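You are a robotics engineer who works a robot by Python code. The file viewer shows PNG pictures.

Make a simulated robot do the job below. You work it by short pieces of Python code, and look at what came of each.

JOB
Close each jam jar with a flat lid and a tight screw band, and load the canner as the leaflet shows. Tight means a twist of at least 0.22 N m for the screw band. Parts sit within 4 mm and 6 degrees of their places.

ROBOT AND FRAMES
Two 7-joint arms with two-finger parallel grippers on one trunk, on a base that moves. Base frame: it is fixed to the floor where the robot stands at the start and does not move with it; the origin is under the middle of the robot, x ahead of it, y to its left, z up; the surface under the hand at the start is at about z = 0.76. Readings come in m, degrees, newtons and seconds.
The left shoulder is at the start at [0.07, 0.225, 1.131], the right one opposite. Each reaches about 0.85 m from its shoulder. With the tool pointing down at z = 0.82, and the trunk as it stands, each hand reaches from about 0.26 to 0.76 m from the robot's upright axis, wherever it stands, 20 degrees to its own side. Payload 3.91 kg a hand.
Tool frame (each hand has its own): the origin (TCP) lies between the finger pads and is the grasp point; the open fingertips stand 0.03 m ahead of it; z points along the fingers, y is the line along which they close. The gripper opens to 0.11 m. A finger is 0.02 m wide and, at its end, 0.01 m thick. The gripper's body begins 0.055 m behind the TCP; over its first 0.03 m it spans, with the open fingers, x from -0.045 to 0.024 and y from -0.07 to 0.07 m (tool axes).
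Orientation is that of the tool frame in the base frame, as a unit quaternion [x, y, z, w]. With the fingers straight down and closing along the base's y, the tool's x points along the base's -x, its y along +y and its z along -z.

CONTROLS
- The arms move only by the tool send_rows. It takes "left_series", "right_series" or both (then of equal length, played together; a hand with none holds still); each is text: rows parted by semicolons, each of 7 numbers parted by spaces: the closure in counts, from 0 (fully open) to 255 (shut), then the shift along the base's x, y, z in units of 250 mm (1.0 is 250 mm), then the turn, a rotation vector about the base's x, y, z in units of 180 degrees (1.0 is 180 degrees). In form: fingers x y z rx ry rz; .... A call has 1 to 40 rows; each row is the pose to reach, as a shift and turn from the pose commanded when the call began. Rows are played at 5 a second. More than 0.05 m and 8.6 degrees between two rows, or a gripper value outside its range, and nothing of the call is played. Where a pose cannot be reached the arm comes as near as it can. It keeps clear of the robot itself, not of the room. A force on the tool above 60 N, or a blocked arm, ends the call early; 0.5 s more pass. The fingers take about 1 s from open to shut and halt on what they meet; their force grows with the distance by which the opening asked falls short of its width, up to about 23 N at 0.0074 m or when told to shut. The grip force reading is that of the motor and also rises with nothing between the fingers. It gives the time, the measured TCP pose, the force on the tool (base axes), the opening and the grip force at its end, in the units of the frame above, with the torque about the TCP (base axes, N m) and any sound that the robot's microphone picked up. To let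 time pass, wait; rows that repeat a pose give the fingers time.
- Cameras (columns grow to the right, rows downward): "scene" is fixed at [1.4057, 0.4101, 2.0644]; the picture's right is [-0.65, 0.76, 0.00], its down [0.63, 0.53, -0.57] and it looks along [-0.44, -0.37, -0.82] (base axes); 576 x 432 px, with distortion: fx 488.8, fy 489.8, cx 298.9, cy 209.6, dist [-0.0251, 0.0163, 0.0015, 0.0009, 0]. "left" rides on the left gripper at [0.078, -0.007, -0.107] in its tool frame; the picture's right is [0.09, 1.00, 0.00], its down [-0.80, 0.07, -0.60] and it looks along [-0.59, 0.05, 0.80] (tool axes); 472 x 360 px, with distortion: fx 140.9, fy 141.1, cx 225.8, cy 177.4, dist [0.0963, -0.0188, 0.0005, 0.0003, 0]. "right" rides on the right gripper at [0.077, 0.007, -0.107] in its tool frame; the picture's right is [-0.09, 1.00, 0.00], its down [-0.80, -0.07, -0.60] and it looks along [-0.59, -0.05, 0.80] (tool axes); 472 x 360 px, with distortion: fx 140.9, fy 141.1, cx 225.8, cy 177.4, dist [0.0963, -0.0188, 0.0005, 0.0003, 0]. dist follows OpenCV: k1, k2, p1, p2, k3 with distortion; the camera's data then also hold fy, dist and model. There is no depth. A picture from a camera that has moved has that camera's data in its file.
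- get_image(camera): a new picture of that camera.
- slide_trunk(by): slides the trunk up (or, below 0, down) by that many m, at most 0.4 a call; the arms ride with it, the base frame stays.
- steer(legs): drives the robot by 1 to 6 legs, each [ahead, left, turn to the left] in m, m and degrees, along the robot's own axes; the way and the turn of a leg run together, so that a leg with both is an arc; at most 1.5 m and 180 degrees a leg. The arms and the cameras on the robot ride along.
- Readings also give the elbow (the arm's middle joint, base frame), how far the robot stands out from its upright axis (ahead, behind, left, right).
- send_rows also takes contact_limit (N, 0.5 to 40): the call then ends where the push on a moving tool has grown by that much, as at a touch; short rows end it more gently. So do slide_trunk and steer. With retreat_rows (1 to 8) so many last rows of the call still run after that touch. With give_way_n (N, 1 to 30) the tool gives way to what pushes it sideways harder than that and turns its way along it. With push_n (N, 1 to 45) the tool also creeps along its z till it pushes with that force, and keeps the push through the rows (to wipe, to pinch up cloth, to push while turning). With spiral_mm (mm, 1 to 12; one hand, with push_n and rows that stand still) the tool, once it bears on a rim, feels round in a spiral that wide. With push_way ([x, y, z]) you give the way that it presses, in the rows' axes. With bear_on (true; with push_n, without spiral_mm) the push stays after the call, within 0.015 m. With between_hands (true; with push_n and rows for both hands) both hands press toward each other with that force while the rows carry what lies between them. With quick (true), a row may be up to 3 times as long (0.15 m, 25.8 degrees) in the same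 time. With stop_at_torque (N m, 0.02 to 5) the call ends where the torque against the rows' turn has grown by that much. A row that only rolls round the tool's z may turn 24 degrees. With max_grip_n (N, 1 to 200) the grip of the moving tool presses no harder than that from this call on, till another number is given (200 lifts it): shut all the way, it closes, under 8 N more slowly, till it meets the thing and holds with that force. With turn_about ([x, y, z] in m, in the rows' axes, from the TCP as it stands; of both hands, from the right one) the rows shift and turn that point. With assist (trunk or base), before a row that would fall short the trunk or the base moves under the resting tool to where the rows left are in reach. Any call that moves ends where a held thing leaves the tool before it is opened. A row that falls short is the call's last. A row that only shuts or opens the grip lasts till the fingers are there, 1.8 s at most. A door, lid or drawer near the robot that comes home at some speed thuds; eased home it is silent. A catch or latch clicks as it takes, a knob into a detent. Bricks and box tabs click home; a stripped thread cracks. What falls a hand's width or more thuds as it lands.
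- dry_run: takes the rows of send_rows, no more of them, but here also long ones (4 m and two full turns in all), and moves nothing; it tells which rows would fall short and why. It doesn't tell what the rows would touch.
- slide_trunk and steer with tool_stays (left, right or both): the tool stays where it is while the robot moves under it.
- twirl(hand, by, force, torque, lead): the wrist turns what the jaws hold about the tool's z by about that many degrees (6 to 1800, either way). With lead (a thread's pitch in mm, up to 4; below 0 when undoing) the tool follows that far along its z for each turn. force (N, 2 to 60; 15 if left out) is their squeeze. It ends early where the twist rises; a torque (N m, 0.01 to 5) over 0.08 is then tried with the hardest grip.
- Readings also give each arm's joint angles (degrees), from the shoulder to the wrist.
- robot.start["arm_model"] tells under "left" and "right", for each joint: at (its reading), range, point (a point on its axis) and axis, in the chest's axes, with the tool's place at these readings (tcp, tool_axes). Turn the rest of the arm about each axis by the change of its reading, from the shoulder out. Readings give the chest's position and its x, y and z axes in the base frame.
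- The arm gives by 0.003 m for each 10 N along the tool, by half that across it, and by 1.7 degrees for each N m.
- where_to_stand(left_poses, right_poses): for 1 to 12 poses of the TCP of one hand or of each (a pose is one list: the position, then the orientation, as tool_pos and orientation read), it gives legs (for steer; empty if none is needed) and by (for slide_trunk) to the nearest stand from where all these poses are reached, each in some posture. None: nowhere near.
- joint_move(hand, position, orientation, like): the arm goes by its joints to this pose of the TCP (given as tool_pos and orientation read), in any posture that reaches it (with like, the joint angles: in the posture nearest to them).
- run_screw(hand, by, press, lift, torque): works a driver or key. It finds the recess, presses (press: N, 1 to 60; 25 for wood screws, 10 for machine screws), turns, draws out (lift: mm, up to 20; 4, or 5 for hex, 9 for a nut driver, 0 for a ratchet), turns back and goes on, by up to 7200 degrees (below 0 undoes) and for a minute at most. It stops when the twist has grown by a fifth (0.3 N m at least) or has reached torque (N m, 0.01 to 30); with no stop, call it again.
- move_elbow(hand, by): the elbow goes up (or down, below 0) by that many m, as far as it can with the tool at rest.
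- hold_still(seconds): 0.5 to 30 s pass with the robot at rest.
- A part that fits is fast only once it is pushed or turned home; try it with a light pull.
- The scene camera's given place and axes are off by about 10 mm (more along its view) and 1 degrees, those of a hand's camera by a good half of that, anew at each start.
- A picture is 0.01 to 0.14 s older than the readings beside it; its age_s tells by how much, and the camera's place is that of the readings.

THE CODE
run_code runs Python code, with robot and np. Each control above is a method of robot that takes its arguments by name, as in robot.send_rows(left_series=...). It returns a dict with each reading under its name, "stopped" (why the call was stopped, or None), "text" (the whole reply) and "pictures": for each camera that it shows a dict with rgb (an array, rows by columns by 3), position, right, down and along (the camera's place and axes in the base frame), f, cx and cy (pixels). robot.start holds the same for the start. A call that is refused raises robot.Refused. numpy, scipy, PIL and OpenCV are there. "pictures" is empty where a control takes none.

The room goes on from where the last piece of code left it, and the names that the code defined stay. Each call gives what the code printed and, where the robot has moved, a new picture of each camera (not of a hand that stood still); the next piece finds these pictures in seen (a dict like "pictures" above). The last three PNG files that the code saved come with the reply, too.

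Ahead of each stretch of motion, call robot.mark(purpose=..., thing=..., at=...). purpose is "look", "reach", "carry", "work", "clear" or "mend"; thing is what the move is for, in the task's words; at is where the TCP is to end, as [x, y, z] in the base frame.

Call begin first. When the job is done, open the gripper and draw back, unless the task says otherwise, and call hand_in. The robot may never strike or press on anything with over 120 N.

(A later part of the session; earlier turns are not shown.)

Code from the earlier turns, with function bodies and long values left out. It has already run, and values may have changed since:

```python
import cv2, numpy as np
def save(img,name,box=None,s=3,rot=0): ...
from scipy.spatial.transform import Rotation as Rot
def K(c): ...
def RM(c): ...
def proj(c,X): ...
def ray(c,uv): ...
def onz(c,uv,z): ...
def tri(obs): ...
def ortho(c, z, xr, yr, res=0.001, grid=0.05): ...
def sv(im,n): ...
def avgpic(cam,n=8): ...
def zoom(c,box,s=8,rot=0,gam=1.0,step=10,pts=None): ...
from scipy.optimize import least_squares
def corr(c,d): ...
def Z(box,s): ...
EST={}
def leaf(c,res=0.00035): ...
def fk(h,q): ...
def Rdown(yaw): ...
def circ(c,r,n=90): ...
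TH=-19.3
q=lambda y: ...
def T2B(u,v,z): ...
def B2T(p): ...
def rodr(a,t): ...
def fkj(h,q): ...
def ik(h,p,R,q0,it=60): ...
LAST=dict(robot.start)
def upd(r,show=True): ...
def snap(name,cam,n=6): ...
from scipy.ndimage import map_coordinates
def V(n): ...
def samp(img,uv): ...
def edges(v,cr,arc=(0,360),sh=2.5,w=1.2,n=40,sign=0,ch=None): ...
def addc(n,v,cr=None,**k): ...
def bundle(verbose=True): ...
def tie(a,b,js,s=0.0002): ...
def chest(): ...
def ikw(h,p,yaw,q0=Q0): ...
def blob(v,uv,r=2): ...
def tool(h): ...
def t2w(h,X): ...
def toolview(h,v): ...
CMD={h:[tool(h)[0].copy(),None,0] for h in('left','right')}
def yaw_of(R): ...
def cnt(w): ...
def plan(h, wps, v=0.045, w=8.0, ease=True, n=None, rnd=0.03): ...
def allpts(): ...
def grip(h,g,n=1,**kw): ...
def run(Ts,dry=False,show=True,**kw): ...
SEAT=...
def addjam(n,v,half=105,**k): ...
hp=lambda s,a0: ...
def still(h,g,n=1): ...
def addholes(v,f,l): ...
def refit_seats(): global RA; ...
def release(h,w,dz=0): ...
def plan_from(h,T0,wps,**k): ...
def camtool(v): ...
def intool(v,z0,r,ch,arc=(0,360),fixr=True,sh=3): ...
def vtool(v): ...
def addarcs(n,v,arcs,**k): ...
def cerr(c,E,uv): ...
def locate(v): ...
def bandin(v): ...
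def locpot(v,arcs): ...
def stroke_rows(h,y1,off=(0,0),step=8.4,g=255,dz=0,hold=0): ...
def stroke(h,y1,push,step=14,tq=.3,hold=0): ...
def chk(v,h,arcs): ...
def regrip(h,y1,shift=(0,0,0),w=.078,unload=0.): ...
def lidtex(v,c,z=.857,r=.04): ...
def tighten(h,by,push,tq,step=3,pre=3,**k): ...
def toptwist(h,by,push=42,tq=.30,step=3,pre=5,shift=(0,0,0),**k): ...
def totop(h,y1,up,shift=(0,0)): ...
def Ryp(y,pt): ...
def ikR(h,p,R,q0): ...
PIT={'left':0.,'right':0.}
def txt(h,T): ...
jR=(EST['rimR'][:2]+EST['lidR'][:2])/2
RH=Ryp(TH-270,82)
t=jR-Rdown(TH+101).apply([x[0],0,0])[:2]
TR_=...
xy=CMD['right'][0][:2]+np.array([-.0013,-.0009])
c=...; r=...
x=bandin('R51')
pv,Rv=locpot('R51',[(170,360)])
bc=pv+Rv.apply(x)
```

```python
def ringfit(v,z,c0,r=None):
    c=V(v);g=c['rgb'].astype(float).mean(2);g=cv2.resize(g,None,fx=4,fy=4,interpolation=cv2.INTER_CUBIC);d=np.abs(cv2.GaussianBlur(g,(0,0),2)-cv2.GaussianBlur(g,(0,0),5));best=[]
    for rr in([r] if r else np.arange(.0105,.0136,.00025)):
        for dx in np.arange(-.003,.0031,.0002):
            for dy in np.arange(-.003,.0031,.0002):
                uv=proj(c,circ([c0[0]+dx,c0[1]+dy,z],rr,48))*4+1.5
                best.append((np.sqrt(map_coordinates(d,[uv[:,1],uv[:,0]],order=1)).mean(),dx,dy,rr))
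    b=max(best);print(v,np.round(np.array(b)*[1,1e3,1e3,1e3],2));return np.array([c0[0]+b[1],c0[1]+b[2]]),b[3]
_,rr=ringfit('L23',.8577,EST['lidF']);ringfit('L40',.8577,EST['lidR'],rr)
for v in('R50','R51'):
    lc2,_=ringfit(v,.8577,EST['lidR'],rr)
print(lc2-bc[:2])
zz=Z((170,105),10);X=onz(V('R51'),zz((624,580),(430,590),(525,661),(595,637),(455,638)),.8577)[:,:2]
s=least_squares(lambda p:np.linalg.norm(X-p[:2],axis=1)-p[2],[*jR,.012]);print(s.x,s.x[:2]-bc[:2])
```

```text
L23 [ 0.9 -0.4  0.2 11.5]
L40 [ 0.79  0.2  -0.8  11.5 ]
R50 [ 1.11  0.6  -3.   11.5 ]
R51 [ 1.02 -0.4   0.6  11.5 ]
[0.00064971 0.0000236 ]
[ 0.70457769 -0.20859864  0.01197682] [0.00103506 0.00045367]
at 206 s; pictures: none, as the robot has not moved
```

```python
p=CMD['right'][0].copy();xy=p[:2]+np.array([.0009,-.0003])
T0=np.array([np.r_[xy,p[2]+.0007,CMD['right'][1],255]])
r=run({'right':plan_from('right',T0,[([*xy,.877],None,None)],v=.0025,ease=False)},contact_limit=4)
def thread_right():
    global x,c,r
    robot.mark(purpose='work',thing='screw band',at=[*jR,0.880])
    r=stroke('right',TH+17,6,step=14);x,c=chk('R53','right',[(90,260)])
    for i in range(4):
        if r['stopped'] or c[2]>.8649-.0008*i: break
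        regrip('right',TH+102,(*(Rdown(CMD['right'][1]).apply([x[0],0,0])[:2]*.5),.0022+.7*(.019-x[2])));r=stroke('right',TH+17,6,step=17.1,tq=.12);x,c=chk('R53%d'%i,'right',[(90,260)])
if r['right_tool_pos'][2]<.8855: thread_right()
```

```text
right t 208.1 pos [ 0.7063 -0.2095  0.883 ] err [0.5 0.8 6. ] yaw 82.0 tilt [-0.02 -0.32] F [0.9, -0.3, 1.8] T [0.01, 0.07, -0.01] w 0.0689 g 23.0 
  q [94.9, 10.0, -117.7, 79.6, -64.5, 9.1, 59.5] elbowT [ 0.595 -0.19   1.268]
  >> stopped in row 6 (right hand): the force on the tool changed by as much as was asked; the commanded pose now lies on the row's line, as far along as the tool got ["stopped in row 6 (right hand): the force on the tool changed by as much as was asked; the commanded pose now lies on the row's line, as far along as the tool got"]
t 209.9 pos [0.7057, -0.2089, 0.8827] yaw -2.3 F [-1.5, -0.6, 5.3] T [0.16, 0.02, 0.03] w 0.0689 q7 135.4
in tool R53 [-0.9  0.1 18.1 35.2] rms 0.3 56
R53 [ 0.1 -0.6 -0.4] [ 0.02  0.   -0.01] {'poto': 0.15} tcp [ 0.7047 -0.2102  0.8821]
R53 [ 0.1 -0.6 -0.4] [ 0.02  0.   -0.01] {'poto': 0.16} tcp [ 0.7046 -0.2102  0.8821]
  band at [ 0.7054 -0.2101  0.8639]
regrip [0.7064, -0.2107, 0.8833] 0.0682 [-0.3, 1.3, 2.4] [0.08, -0.01, 0.0]
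t 215.0 pos [0.7068, -0.211, 0.8828] yaw -2.3 F [-0.3, 1.6, 3.5] T [-0.02, -0.01, 0.07] w 0.0682 q7 136.3
in tool R530 [-0.4  0.1 19.1 35.2] rms 0.31 57
R530 [ 0.1 -0.   0.2] [-0.02  0.01  0.  ] {'poto': 0.18} tcp [ 0.7055 -0.2104  0.8821]
R530 [ 0.1 -0.   0.2] [-0.02  0.01  0.  ] {'poto': 0.18} tcp [ 0.7055 -0.2104  0.8821]
  band at [ 0.7058 -0.2103  0.8631]
regrip [0.7067, -0.2114, 0.8833] 0.0686 [-1.0, 1.1, 1.2] [0.06, -0.03, 0.04]
t 219.8 pos [0.7064, -0.2111, 0.8826] yaw -2.5 F [1.1, -0.6, 4.0] T [0.22, 0.0, 0.04] w 0.0686 q7 136.4
in tool R531 [-0.3  0.  19.6 35.2] rms 0.28 51
R531 [-0.9 -0.9  0.9] [ 0.02 -0.05 -0.  ] {'poto': 0.16} tcp [ 0.705  -0.2103  0.8819]
R531 [-0.8 -0.9  1. ] [ 0.02 -0.06 -0.01] {'poto': 0.17} tcp [ 0.705  -0.2103  0.8819]
  band at [ 0.7053 -0.2103  0.8623]
regrip [0.7068, -0.2113, 0.8831] 0.0693 [-0.6, 1.4, 1.9] [0.02, -0.05, 0.0]
t 224.3 pos [0.7074, -0.211, 0.8817] yaw -2.3 F [0.0, 2.4, 4.9] T [0.05, -0.01, 0.02] w 0.069 q7 135.9
in tool R532 [-0.   0.  20.1 35.2] rms 0.28 57
R532 [-0.7 -0.7 -0.4] [0.01 0.02 0.03] {'poto': 0.19} tcp [ 0.7056 -0.2106  0.8814]
R532 [-0.7 -0.7 -0.5] [0.01 0.   0.02] {'poto': 0.17} tcp [ 0.7056 -0.2107  0.8815]
  band at [ 0.7055 -0.2106  0.8615]
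regrip [0.7058, -0.2109, 0.8802] 0.0691 [0.9, 1.8, 0.1] [0.04, -0.01, 0.01]
t 230.2 pos [0.7068, -0.2112, 0.8802] yaw -2.3 F [1.5, 2.9, 3.5] T [0.09, 0.03, 0.05] w 0.0691 q7 135.7
in tool R533 [-0.4  0.1 19.  35.2] rms 0.31 53
R533 [-1.8 -1.1  0.9] [ 0.02 -0.08 -0.01] {'poto': 0.17} tcp [ 0.7049 -0.2109  0.8798]
R533 [-1.8 -1.1  1. ] [ 0.01 -0.07 -0.  ] {'poto': 0.18} tcp [ 0.7049 -0.2108  0.8797]
  band at [ 0.7051 -0.2107  0.8607]
at 230 s; pictures: scene, right
```

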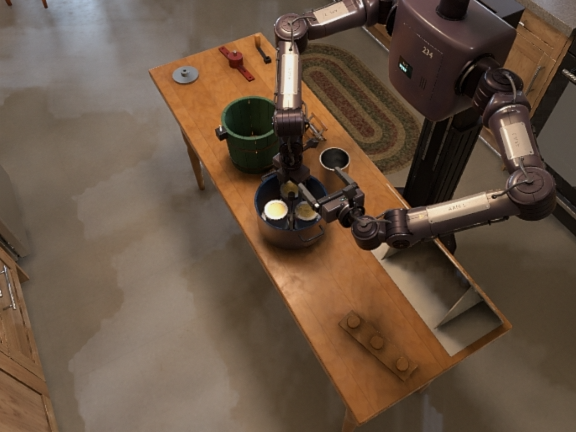

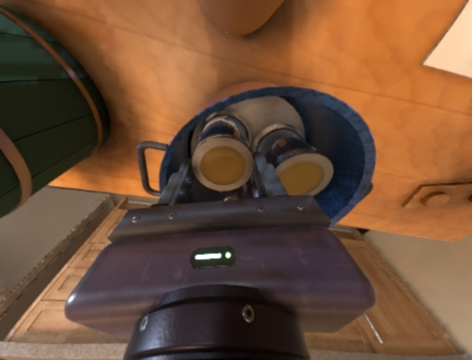

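```python
CMD['right'][0]=np.array([.7049,-.2109,.8780]);p=CMD['right'][0].copy()
TR_=plan('right',[([p[0],p[1],.92],None,None),([p[0],p[1],1.13],TH+95,None)],v=.03,rnd=.01)
CMD['left'][0]=(camtool('L51')[0]+tool('left')[0])/2;print(camtool('L51')[0],tool('left')[0])
HOLD=np.r_[p[:2],1.05];SB=HOLD-RH.apply([0,0,.17])
T=plan('left',[(HOLD,None,None)],v=.03)
TL_=np.vstack([still('left',CMD['left'][2],len(TR_)-2),T])
if run({'right':TR_,'left':TL_},dry=True):
    robot.mark(purpose='carry',thing='jam jar',at=[p[0],p[1],1.13])
    r=run({'right':TR_,'left':TL_});snap('L54','left');snap('R54','right');snap('S54','scene')
    ax=np.array([t2w('right',[0,0,z]) for z in(.019,.08,.113)])
    print(tool('left')[1].inv().apply(ax[1]-tool('left')[0]))
    pr,Rr=camtool('R54');pl,Rl=camtool('L54');print(Rl.inv().apply(pr+Rr.apply([0,0,.08])-pl))
    sv(zoom(V('L54'),(140,40,320,210),6,gam=0.7,pts=[circ([*vtool('L54')[0][:2],z],.035,30) for z in ax[:,2]]),'a.png')
    sv(zoom(V('R54'),(140,90,320,210),6,gam=0.7),'b.png')
```

```text
[ 0.76072047 -0.04756038  1.07097084] [ 0.7617 -0.0485  1.0707]
20 rows: every row is in reach
right t 235.2 pos [ 0.7059 -0.2127  1.1296] err [ 1.  -1.8 -0.4] yaw 75.9 tilt [-0.06 -0.48] F [-0.5, -0.6, -4.9] T [0.0, 0.01, 0.0] w 0.0691 g 22.5 
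  q [129.9, 9.5, -119.6, 86.4, -71.5, 40.0, 68.0] elbowT [ 0.536 -0.191  1.438]
left t 235.2 pos [ 0.7049 -0.2143  1.051 ] err [ 0.  -3.4  1. ] yaw -289.5 tilt [-18.96 -53.51] F [-1.1, -0.4, -0.7] T [0.01, -0.02, -0.01] w 0.1004 g 0.0 
  q [83.1, 42.6, -110.3, 96.2, 9.2, 35.3, -105.4] elbowT [0.527 0.483 1.221]
[-0.0015435  -0.00055597 -0.00097932]
[-0.00110693 -0.00193709 -0.0013902 ]
at 235 s; pictures: scene, right, left, a.png, b.png
```

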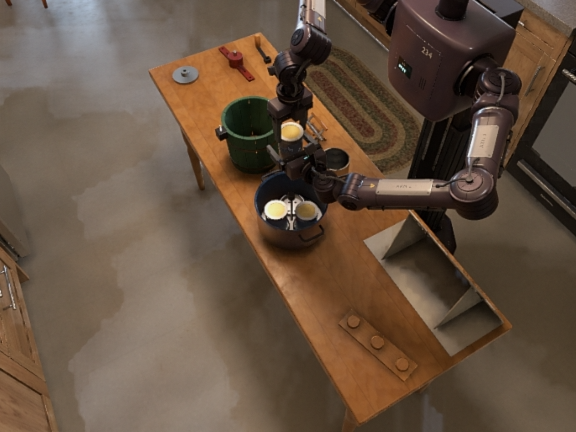

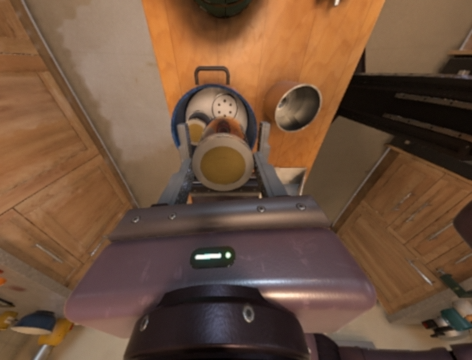

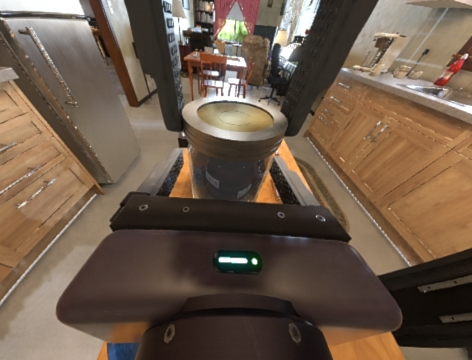

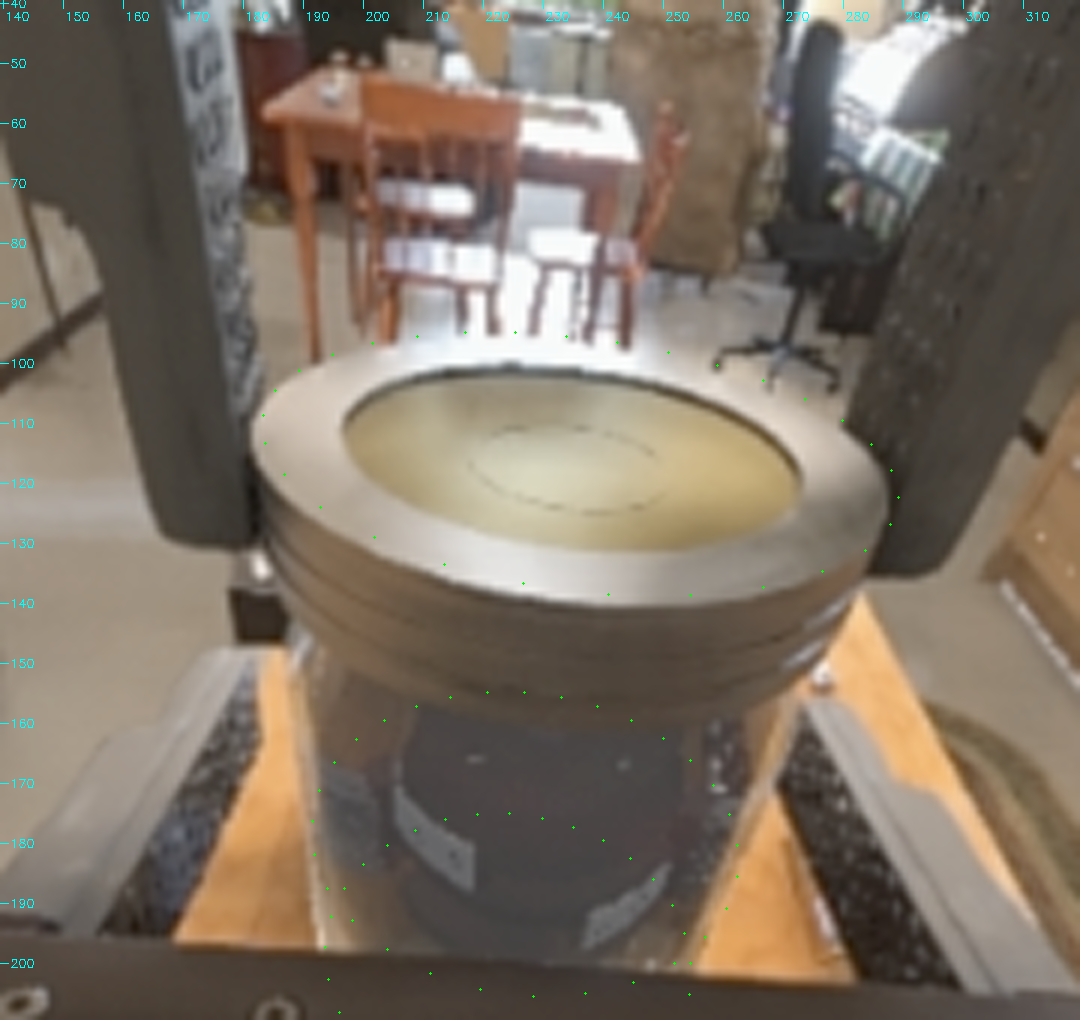

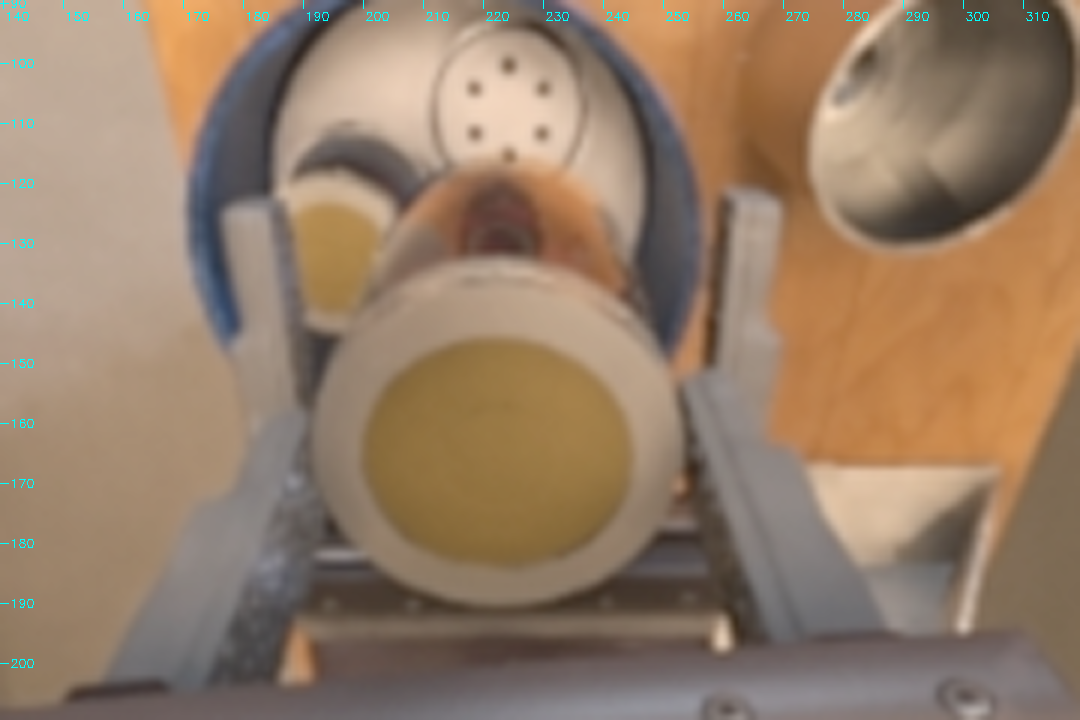

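```python
def twist(h,by,tq,step=2.5):
    y0=yaw_of(tool(h)[1]);pc_=CMD[h][0].copy()
    r=run({h:stroke_rows(h,CMD[h][1]-by,step=step)},stop_at_torque=tq,show=False)
    print('t',r['time'],'turned %.1f'%(y0-yaw_of(tool(h)[1])),'pos',r[h+'_tool_pos'],'F',r['right_wrist_force'],'T',r['right_ft_torque'],'LF',r['left_wrist_force'],'LT',r['left_ft_torque'],r['right_width'],r['left_width']);return r
robot.mark(purpose='work',thing='screw band',at=list(CMD['right'][0]))
grip('left',255);print(LAST['right_wrist_force'],LAST['right_ft_torque']);snap('L55','left');snap('R55','right')
r=twist('right',75,.20)
snap('L56','left');snap('R56','right')
```

```text
left t 236.9 pos [ 0.706  -0.2128  1.0518] err [ 1.1 -1.9  1.8] yaw -289.4 tilt [-18.9  -53.52] F [1.4, 0.8, 0.2] T [-0.06, 0.02, 0.0] w 0.0689 g 22.2 
  q [83.1, 42.6, -110.3, 96.1, 9.2, 35.4, -105.3] elbowT [0.527 0.483 1.221]
  >> None ['left_mean force: [0.41, 0.47, 0.05]', 'right_mean force: [-0.26, -0.21, -4.03]']
[-1.3, -0.4, -3.2] [0.02, 0.06, 0.0]
  >> stopped in row 30 (right hand): the torque grew by the amount asked; the commanded pose is now the measured one ['stopped in row 30 (right hand): the torque grew by the amount asked; the commanded pose is now the measured one']
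t 243.6 turned 74.4 pos [0.706, -0.2125, 1.1293] F [-0.1, 0.8, -3.8] T [0.02, 0.0, -0.03] LF [-0.2, -0.7, 0.8] LT [-0.01, 0.02, 0.03] 0.0691 0.0689
at 244 s; pictures: scene, right, left
```

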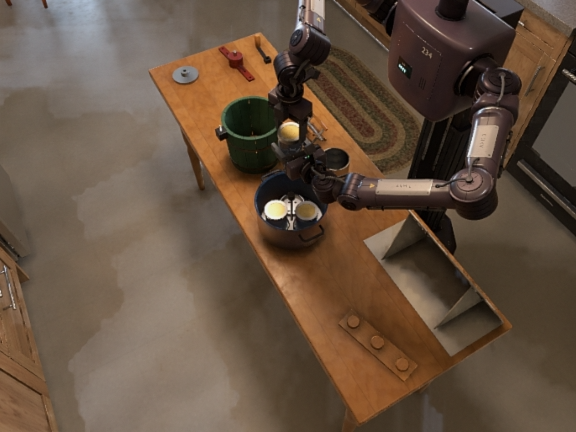

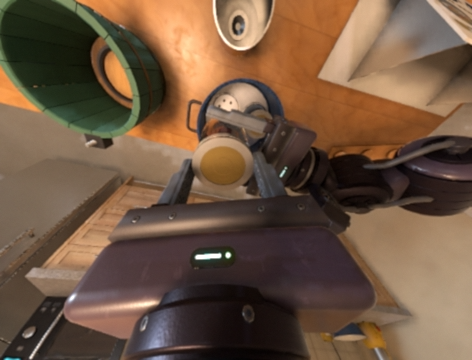

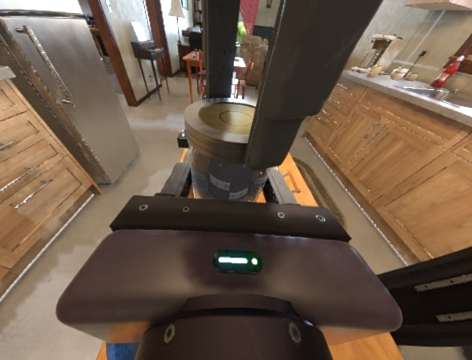

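```python
print(LAST['right_joint angles'])
r=twist('right',26,.34,step=2)
```

```text
[129.2, 9.4, -119.0, 85.4, -72.7, 40.4, 141.3]
  >> stopped in row 3 (right hand): the torque grew by the amount asked; the commanded pose is now the measured one ['stopped in row 3 (right hand): the torque grew by the amount asked; the commanded pose is now the measured one']
t 244.7 turned 3.2 pos [0.7055, -0.2126, 1.1294] F [0.3, 1.5, -4.0] T [0.14, -0.09, -0.08] LF [-2.1, -0.9, 0.1] LT [-0.05, 0.02, 0.14] 0.0691 0.0689
at 245 s; pictures: scene, right
```

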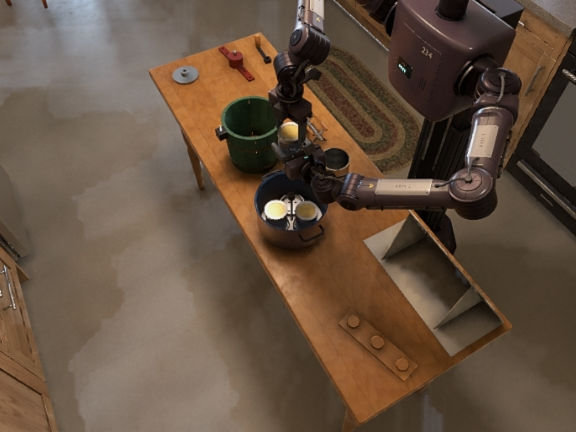

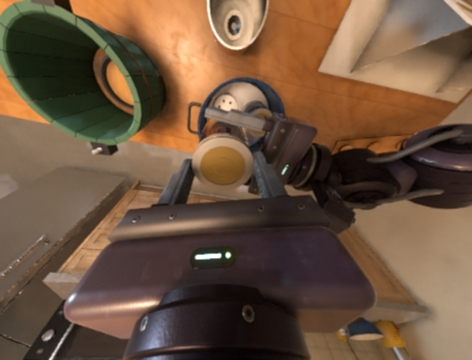

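```python
def holdtwist(h,by):
    y0=yaw_of(tool(h)[1]);r=run({h:stroke_rows(h,CMD[h][1]-by,step=1.0)},stop_at_torque=.65,show=False)
    print('t',r['time'],'turned %.1f'%(y0-yaw_of(tool(h)[1])),'F',r['right_wrist_force'],'T',r['right_ft_torque'],'LF',r['left_wrist_force'],'LT',r['left_ft_torque']);return r
r=holdtwist('right',2.5)
```

```text
t 245.4 turned 1.1 F [0.1, 0.7, -4.2] T [0.04, -0.04, 0.41] LF [-1.4, -0.5, 0.2] LT [0.0, -0.04, -0.44]
at 245 s; pictures: scene
```

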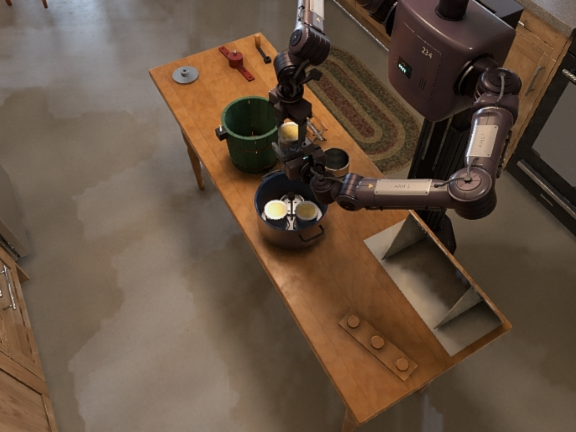

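```python
jF=np.array([.795,-.195]);jL=np.array([.7374,-.1245])
robot.mark(purpose='carry',thing='jam jar',at=[*SEAT['R'],0.879])
grip('left',cnt(.1));snap('R57','right');snap('L57','left');x=bandin('R57')
refit_seats()
CMD['right'][0]=(camtool('R57')[0]+tool('right')[0])/2;print(CMD['right'],camtool('R57')[0])
SBF=np.r_[jF,1.05]-RH.apply([0,0,.17]);pl=CMD['left'][0].copy()
TL_=plan('left',[(pl-RH.apply([0,0,.10]),None,None),(SBF,None,None)],v=.035,rnd=.03)
t=SEAT['R']-Rdown(TH+60).apply([x[0],0,0])[:2];p=CMD['right'][0].copy()
TR_=np.vstack([still('right',255,4),plan('right',[([*t,.99],TH+60,None),([*t,.905],None,None)],v=.03,rnd=.01)])
if run({'right':TR_,'left':TL_},dry=True):
    run({'right':TR_,'left':TL_});snap('R58','right');x=bandin('R58');pv,Rv=locpot('R58',[(125,320)])
    jb=pv+Rv.apply([x[0],x[1],x[2]+.093]);print(jb,SEAT['R']-jb[:2])
    sv(zoom(V('R58'),(140,80,320,210),7,gam=0.7,pts=[circ([*SEAT['R'],.781],.0375,40),circ(jb,.034,30)]),'a.png')
```

```text
left t 246.3 pos [ 0.7061 -0.2122  1.0517] err [ 1.2 -1.3  1.7] yaw -290.2 tilt [-19.7  -53.28] F [0.3, -0.1, 0.1] T [0.0, -0.02, -0.02] w 0.0998 g 0.1 
  q [83.1, 42.3, -110.1, 95.5, 9.0, 36.6, -104.8] elbowT [0.53  0.48  1.217]
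  >> None ['left_mean force: [-0.27, -0.06, -0.01]', 'right_mean force: [0.25, -0.15, -4.19]']
in tool R57 [-0.3  0.1 19.2 35.2] rms 0.4 34
in tool R57 [-0.3 -0.  19.2 26. ] rms 0.18 60
{'F': array([ 0.79321728, -0.19356669]), 'L': array([ 0.73562596, -0.12431902]), 'R': array([ 0.70445137, -0.2088184 ])} -20.25066821244615
[array([ 0.70583707, -0.21234936,  1.129829  ]), np.float64(-4.217720197065349), np.float64(255.0)] [ 0.70607415 -0.21209872  1.13005799]
15 rows: every row is in reach
right t 249.9 pos [ 0.7037 -0.2079  0.9043] err [-0.5  1.1 -0.7] yaw 41.1 tilt [-0.63 -0.6 ] F [0.4, 0.0, -4.7] T [0.05, 0.0, -0.01] w 0.0691 g 23.2 
  q [104.3, 6.4, -127.4, 84.0, -56.3, 17.6, 107.8] elbowT [ 0.594 -0.169  1.315]
left t 249.9 pos [ 0.8518 -0.037   1.0757] err [ 1.2 -0.9  2. ] yaw -290.3 tilt [-19.8  -53.22] F [0.5, -0.1, -0.3] T [-0.01, 0.03, 0.0] w 0.0998 g 0.1 
  q [84.2, 53.9, -107.1, 73.2, 7.2, 70.2, -102.7] elbowT [0.49  0.527 1.228]
in tool R58 [-0.7  0.1 19.8 35.2] rms 0.24 51
in tool R58 [-0.5  0.  19.8 26. ] rms 0.31 60
R58 [-0.  -0.2 -0.5] [0.04 0.05 0.04] {'poto': 0.22} tcp [ 0.7023 -0.2078  0.9042]
R58 [-0.  -0.2 -0.5] [0.04 0.05 0.04] {'poto': 0.22} tcp [ 0.7023 -0.2078  0.9042]
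[ 0.70115121 -0.20854214  0.79138088] [ 0.00330016 -0.00027626]
at 250 s; pictures: scene, right, left, a.png
```

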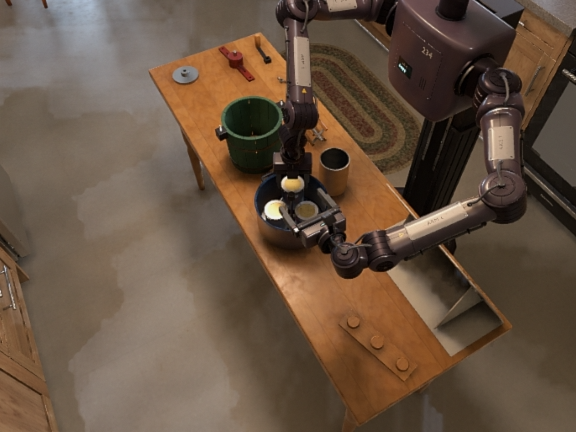

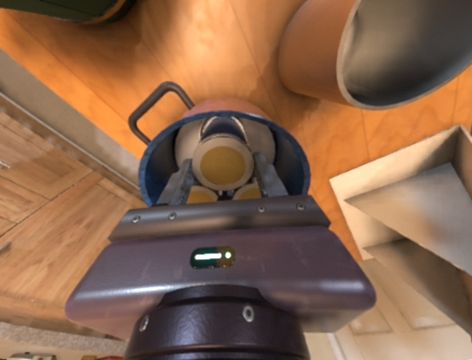

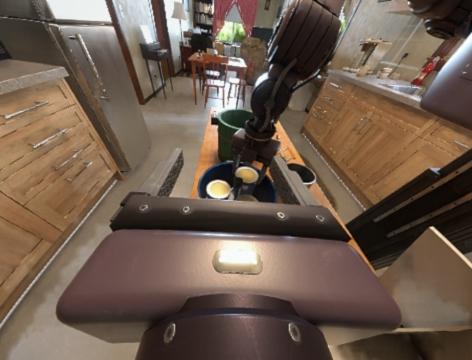

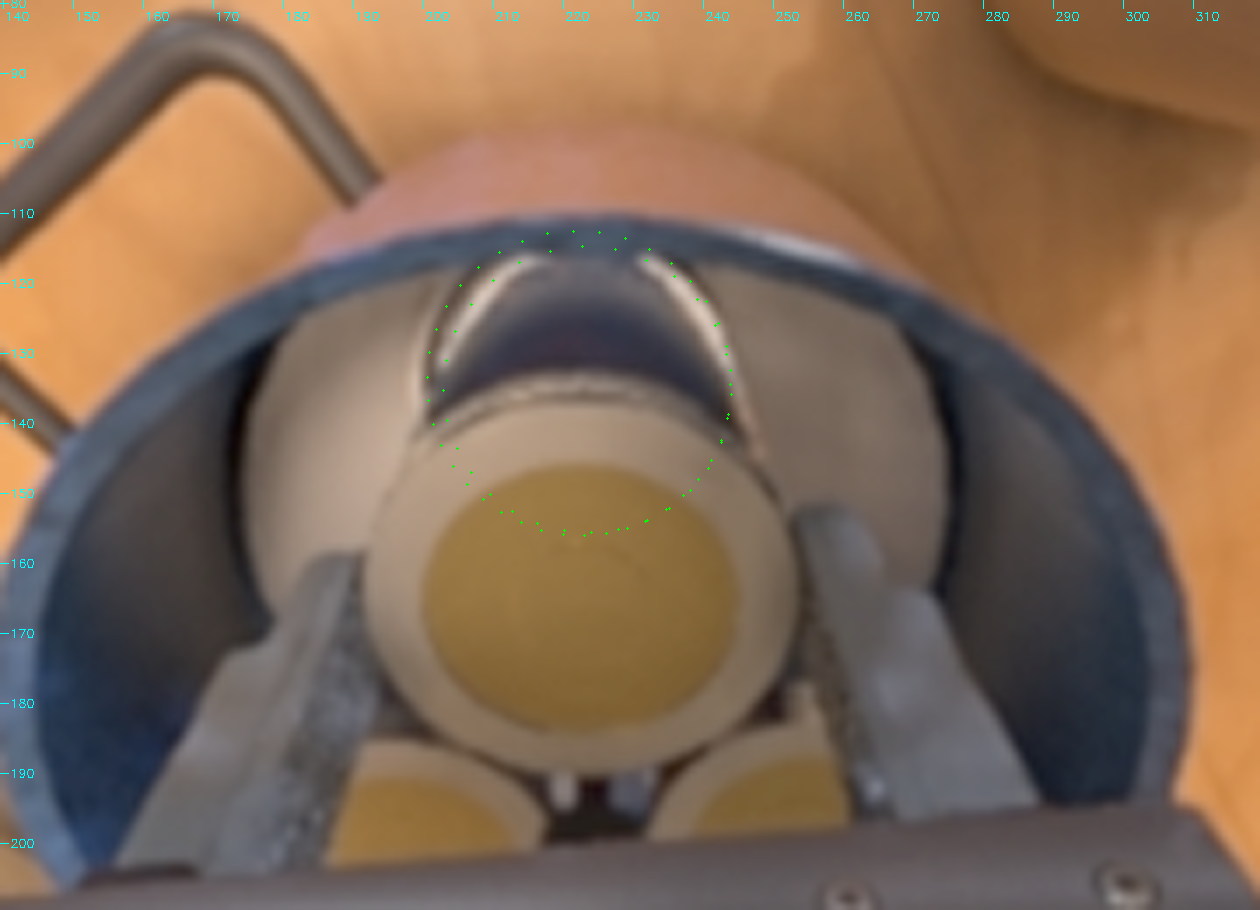

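```python
TILT={'left':np.zeros(3),'right':np.zeros(3)}
def txt(h,T):
    R0=Ryp(CMD[h][1],PIT[h]);o=[]
    for t in T:
        Rr=Rot.from_euler('z',t[3]-CMD[h][1],degrees=True) if len(t)==5 else Ryp(t[3],t[5])*R0.inv()
        rv=(Rot.from_rotvec(TILT[h])*Rr).as_rotvec()/np.pi
        o.append('%d %.5f %.5f %.5f %.5f %.5f %.5f'%(round(t[4]),*((t[:3]-CMD[h][0])/.25),*rv))
    return '; '.join(o)
def setdown(seat,jb,Rv):
    z=(Rv.as_matrix()[:,2]+tool('right')[1].as_matrix()[:,2])/2*.9;TILT['right']=np.array([-z[1],z[0],0])
    xy=CMD['right'][0][:2]+seat-jb[:2]+.113*z[:2]
    r=run({'right':plan('right',[([*xy,.900],None,None),([*xy,.873],None,None)],v=.004,ease=False,rnd=.002)},contact_limit=5);TILT['right']=np.zeros(3);return r
r=setdown(SEAT['R'],jb,Rv);x,c=chk('R59','right',[(125,320)])
```

```text
right t 252.3 pos [ 0.7058 -0.2097  0.8782] err [-0.5  0.6  5.2] yaw 41.1 tilt [0. 0.] F [-0.1, 0.1, -4.3] T [0.02, 0.04, 0.02] w 0.0691 g 22.8 
  q [99.4, 7.4, -125.7, 81.5, -56.8, 13.7, 105.1] elbowT [ 0.596 -0.18   1.29 ]
  >> stopped in row 9 (right hand): the force on the tool changed by as much as was asked; the commanded pose now lies on the row's line, as far along as the tool got ["stopped in row 9 (right hand): the force on the tool changed by as much as was asked; the commanded pose now lies on the row's line, as far along as the tool got"]
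in tool R59 [-0.8  0.1 19.9 35.2] rms 0.18 52
R59 [ 0.9 -0.2  0.6] [0.03 0.09 0.01] {'poto': 0.18} tcp [ 0.7041 -0.2098  0.879 ]
R59 [ 0.9 -0.2  0.6] [0.03 0.08 0.01] {'poto': 0.19} tcp [ 0.7041 -0.2098  0.879 ]
  band at [ 0.7047 -0.2092  0.8591]
at 252 s; pictures: scene, right
```

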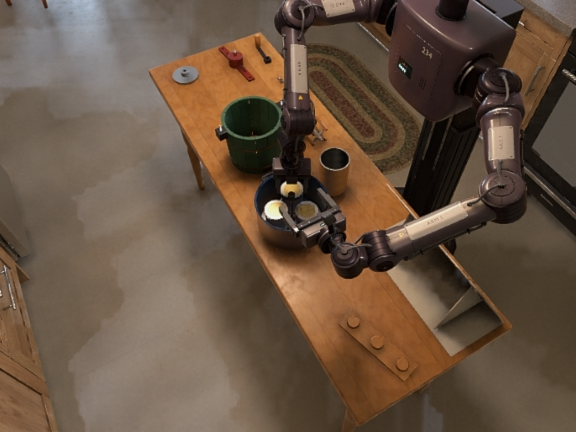

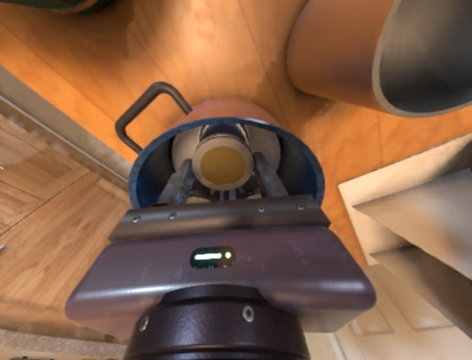

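```python
CMD['right'][0]=vtool('R59')[0].copy();p=CMD['right'][0].copy()
EST['bF']=np.r_[jF,.8594,.0352];uv=edges('R50',EST['bF'],arc=(-100,60),ch=(-1,0,0),sh=3)
X=onz(V('R50'),uv,.8594)[:,:2];s=least_squares(lambda p:(np.linalg.norm(X-p,axis=1)-.0352)*1e3,jF,loss='soft_l1',x_scale=.001);print(s.x);jF=s.x.copy()
TR_=plan_from('right',release('right',.08),[([p[0],p[1],.952],None,None),([*jF,.952],TH+25,None),([*jF,.879],None,None)],rnd=.015,v=.035)
if np.linalg.norm(jF-SEAT['F'])<.005 and run({'right':TR_},dry=True):
    robot.mark(purpose='reach',thing='screw band',at=[*jF,0.879])
    run({'right':TR_});snap('R60','right');x=bandin('R60');pv,Rv=locpot('R60',[(40,130),(230,300)])
    sv(zoom(V('R60'),(140,80,320,210),6,gam=0.7),'a.png')
```

```text
[ 0.79428017 -0.19520308]
12 rows: every row is in reach
right t 256.0 pos [ 0.7952 -0.1949  0.8788] err [ 0.9  0.3 -0.2] yaw 6.2 tilt [ 0.01 -0.23] F [0.2, -0.4, 0.2] T [0.0, -0.02, 0.01] w 0.0794 g 0.1 
  q [89.9, -9.1, -123.5, 43.7, -65.1, 23.1, 122.8] elbowT [ 0.592 -0.092  1.244]
in tool R60 [ 0.7 -0.1 18.6 35.2] rms 0.26 53
in tool R60 [ 0.7 -0.2 18.6 25.9] rms 0.19 56
R60 [-0.7 -0.5 -0. ] [ 0.05 -0.08 -0.05] {'poto': 0.35} tcp [ 0.7949 -0.1951  0.8782]
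R60 [-0.7 -0.5 -0. ] [ 0.04 -0.08 -0.04] {'poto': 0.28} tcp [ 0.7949 -0.1951  0.8782]
at 256 s; pictures: scene, right, a.png
```

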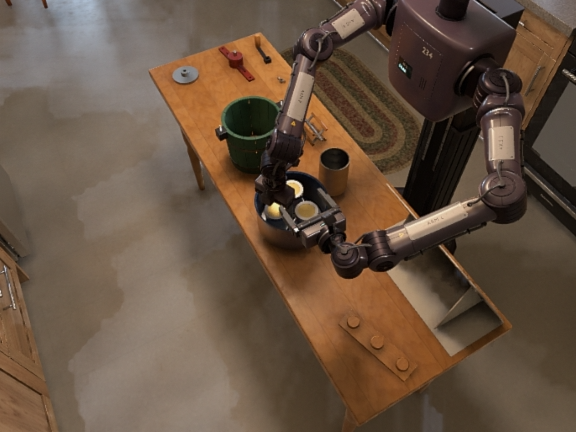

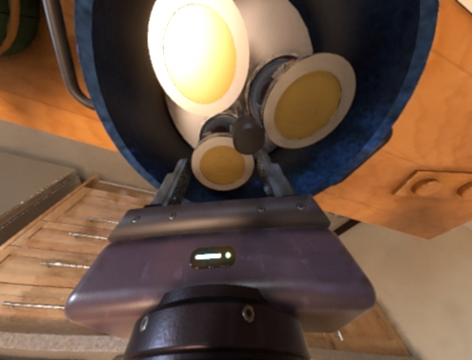

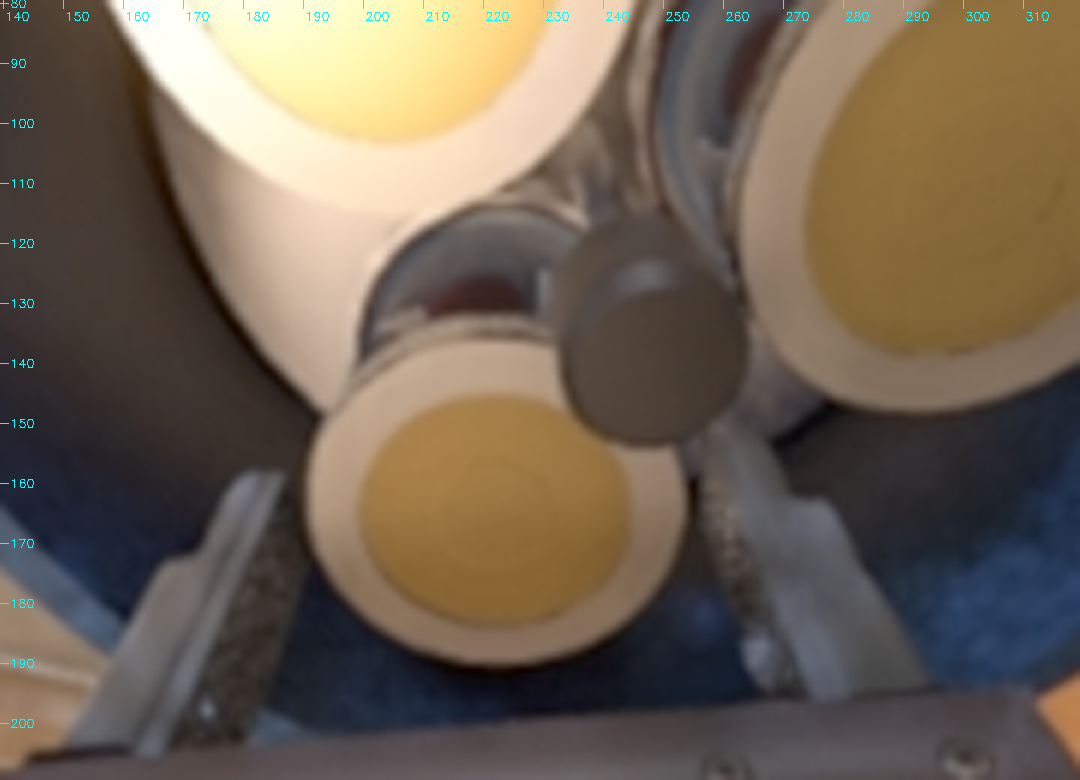

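```python
def lift_hold(tag,y1):
    grip('right',255,show=False);p=CMD['right'][0].copy()
    TR_=plan('right',[([p[0],p[1],.94],None,None),([p[0],p[1],1.13],y1,None)],v=.03,rnd=.01)
    TL_=np.vstack([still('left',CMD['left'][2],len(TR_)-2),plan('left',[(np.r_[p[:2]+[.0005,0],1.05],None,None)],v=.03)])
    if not(LAST['right_width']>.066 and run({'right':TR_,'left':TL_},dry=True)): return False
    robot.mark(purpose='carry',thing='jam jar',at=[p[0],p[1],1.13])
    r=run({'right':TR_,'left':TL_});snap('L'+tag,'left');snap('R'+tag,'right')
    pr,Rr=camtool('R'+tag);pl,Rl=camtool('L'+tag)
    o=(tool('left')[1].inv().apply(t2w('right',[0,0,.08])-tool('left')[0])+Rl.inv().apply(pr+Rr.apply([0,0,.08])-pl))/2;print('jar in left hand',o)
    return not r['stopped'] and abs(o[1])<.0025 and r['right_wrist_force'][2]<-2
if lift_hold('61',TH+60):
    robot.mark(purpose='work',thing='screw band',at=list(CMD['right'][0]))
    grip('left',255);print(LAST['right_wrist_force'],LAST['right_ft_torque'])
    r=twist('right',40,.32,step=2)
```

```text
>> None ['left_mean force: [-0.11, 0.03, 0.15]', 'right_mean force: [0.15, -0.08, 0.18]']
17 rows: every row is in reach
right t 261.7 pos [ 0.7987 -0.1968  1.1298] err [ 4.4 -1.6 -0.2] yaw 40.7 tilt [-0.07 -0.15] F [-0.6, 0.0, -4.0] T [-0.01, 0.01, 0.03] w 0.0692 g 23.0 
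  q [122.8, -10.7, -131.1, 52.4, -73.1, 53.4, 89.2] elbowT [ 0.551 -0.087  1.399]
left t 261.7 pos [ 0.7939 -0.1964  1.0523] err [-0.9 -1.2  2.3] yaw -290.3 tilt [-19.8  -53.22] F [-0.1, 0.5, 0.1] T [0.02, 0.02, 0.0] w 0.0998 g 0.1 
  q [80.7, 38.1, -105.4, 76.7, 7.0, 50.9, -103.0] elbowT [0.542 0.466 1.208]
jar in left hand [-0.00199784 -0.00364597 -0.00028474]
at 262 s; pictures: scene, right, left
```

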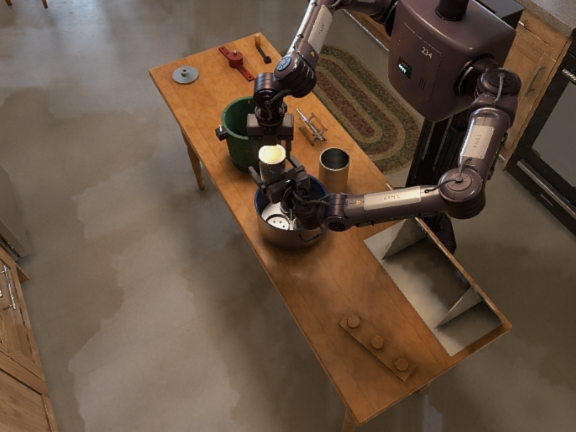

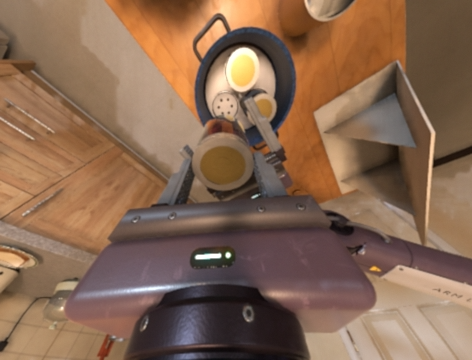

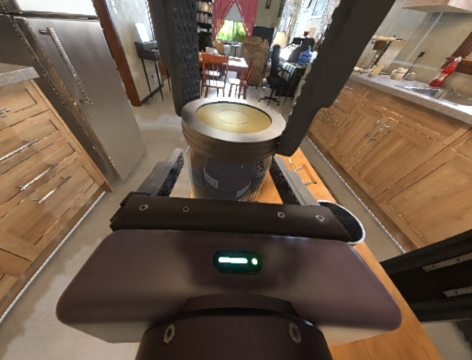

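```python
def hold_close(dy):
    T=still('left',255,2);T[:,:3]+=tool('left')[1].apply([0,dy,0]);T[0,4]=cnt(.09);r=run({'left':T},show=False);print(r['left_width'],r['left_gripper_force'],r['right_wrist_force'],r['right_ft_torque'])
robot.mark(purpose='work',thing='screw band',at=list(CMD['right'][0]))
hold_close(-.0028)
r=twist('right',40,.30,step=2)
```

```text
0.0689 22.9 [2.5, -2.2, -4.5] [-0.1, -0.1, -0.04]
  >> stopped in row 3 (right hand): the torque grew by the amount asked; the commanded pose is now the measured one ['stopped in row 3 (right hand): the torque grew by the amount asked; the commanded pose is now the measured one']
t 264.0 turned 1.2 pos [0.7983, -0.1952, 1.1299] F [0.7, -0.3, -4.8] T [-0.03, -0.02, -0.19] LF [-1.0, 0.8, 0.9] LT [0.02, -0.02, 0.16] 0.0692 0.0689
at 264 s; pictures: scene, left
```

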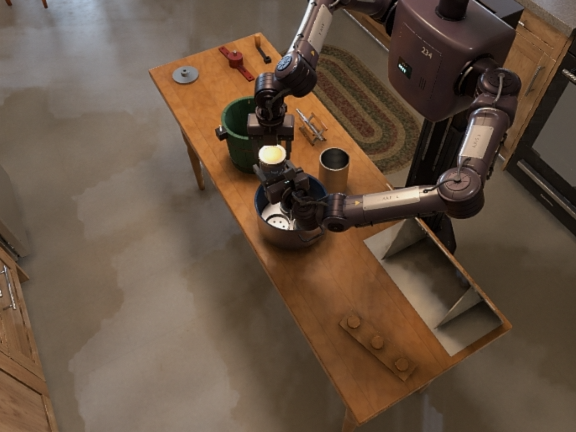

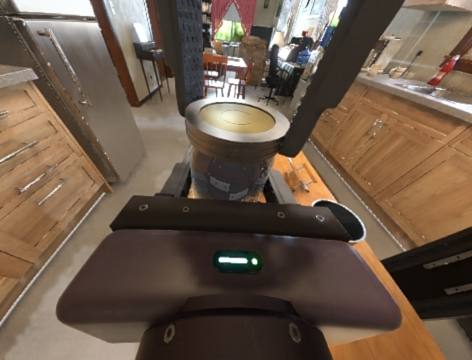

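```python
r=holdtwist('right',2.8)
```

```text
t 265.0 turned 1.7 F [-0.6, 0.4, -5.1] T [0.02, 0.01, 0.42] LF [0.9, -0.1, 0.7] LT [0.02, 0.02, -0.42]
at 265 s; pictures: scene
```

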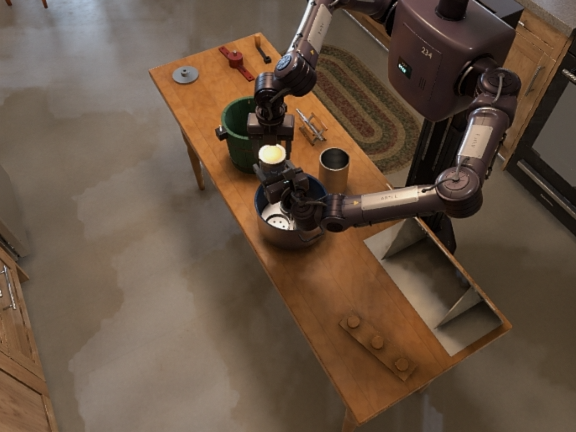

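```python
def put_back(tag,s,yaw,TLf,arcs):
    robot.mark(purpose='carry',thing='jam jar',at=[*SEAT[s],0.879])
    grip('left',cnt(.1),show=False);snap('R'+tag,'right');x=bandin('R'+tag)
    CMD['right'][0]=(camtool('R'+tag)[0]+tool('right')[0])/2
    t=SEAT[s]-Rdown(yaw).apply([x[0],0,0])[:2]+[.002,-.001]
    TR_=np.vstack([still('right',255,4),plan('right',[([*t,1.03],yaw,None),([*t,.905],None,None)],v=.03,rnd=.01)])
    assert run({'right':TR_,'left':TLf()},dry=True)
    r=run({'right':TR_,'left':TLf()});v='R'+tag+'b';snap(v,'right');x=bandin(v);pv,Rv=locpot(v,arcs)
    jb=pv+Rv.apply([x[0],x[1],x[2]+.093]);print(jb,SEAT[s]-jb[:2])
    sv(zoom(V(v),(140,80,320,210),6,gam=0.7,pts=[circ([*SEAT[s],.781],.0375,40),circ(jb,.034,30)]),'a.png')
    if not r['stopped'] and np.linalg.norm(SEAT[s]-jb[:2])<.004:
        setdown(SEAT[s],jb,Rv);return chk('R'+tag+'c','right',arcs)
pl=CMD['left'][0].copy();SBL=np.r_[jL,1.05]-RH.apply([0,0,.165])
x,c=put_back('62','F',TH+25,lambda:plan('left',[(pl-RH.apply([0,0,.11]),None,None),(SBL,None,None)],v=.035,rnd=.03),[(40,130),(230,300)])
```

```text
>> None ['left_mean force: [0.31, -0.09, 0.48]', 'right_mean force: [-0.43, 0.25, -4.61]']
in tool R62 [ 0.   0.1 19.5 35.2] rms 0.21 42
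in tool R62 [ 0.3 -0.  19.5 25.9] rms 0.37 60
14 rows: every row is in reach
right t 269.8 pos [ 0.7965 -0.1937  0.9052] err [1.1 0.9 0.2] yaw 6.3 tilt [ 0.15 -0.57] F [0.3, -0.5, -4.9] T [0.02, 0.0, -0.04] w 0.0691 g 23.0 
  q [94.8, -8.4, -125.6, 48.6, -64.3, 26.1, 126.3] elbowT [ 0.591 -0.096  1.264]
left t 269.8 pos [0.7902 0.0288 1.0754] err [-1.2 -0.9  2.4] yaw -290.8 tilt [-20.24 -53.09] F [0.3, 0.1, -0.2] T [0.01, 0.04, 0.01] w 0.0998 g 0.0 
  q [90.8, 69.5, -115.0, 89.9, 2.6, 70.0, -110.3] elbowT [0.419 0.567 1.247]
in tool R62b [ 0.3  0.1 18.8 35.2] rms 0.23 54
in tool R62b [ 0.4  0.1 18.8 25.9] rms 0.21 60
R62b [-0.6 -0.9 -0.5] [ 0.08 -0.05 -0.03] {'poto': 0.24} tcp [ 0.7951 -0.1941  0.9054]
R62b [-0.6 -0.9 -0.5] [ 0.08 -0.05 -0.03] {'poto': 0.24} tcp [ 0.7951 -0.1941  0.9054]
[ 0.79481458 -0.19531894  0.79359524] [-0.00159731  0.00175225]
right t 272.3 pos [ 0.7955 -0.1929  0.8788] err [1.6 1.  5.8] yaw 6.3 tilt [0.23 0.01] F [-0.1, 0.6, -3.7] T [-0.03, -0.05, 0.03] w 0.0691 g 22.4 
  q [90.8, -8.9, -125.0, 45.5, -63.5, 24.0, 124.5] elbowT [ 0.59  -0.092  1.245]
  >> stopped in row 9 (right hand): the force on the tool changed by as much as was asked; the commanded pose now lies on the row's line, as far along as the tool got ["stopped in row 9 (right hand): the force on the tool changed by as much as was asked; the commanded pose now lies on the row's line, as far along as the tool got"]
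in tool R62c [-0.2 -0.  19.6 35.2] rms 0.24 50
R62c [ 0.2 -0.5  1. ] [ 0.03 -0.04 -0.03] {'poto': 0.43} tcp [ 0.7942 -0.1935  0.8784]
R62c [ 0.1 -0.5  1. ] [ 0.02 -0.03 -0.02] {'poto': 0.26} tcp [ 0.7942 -0.1935  0.8785]
  band at [ 0.7944 -0.1934  0.8589]
at 272 s; pictures: scene, right, left, a.png
```

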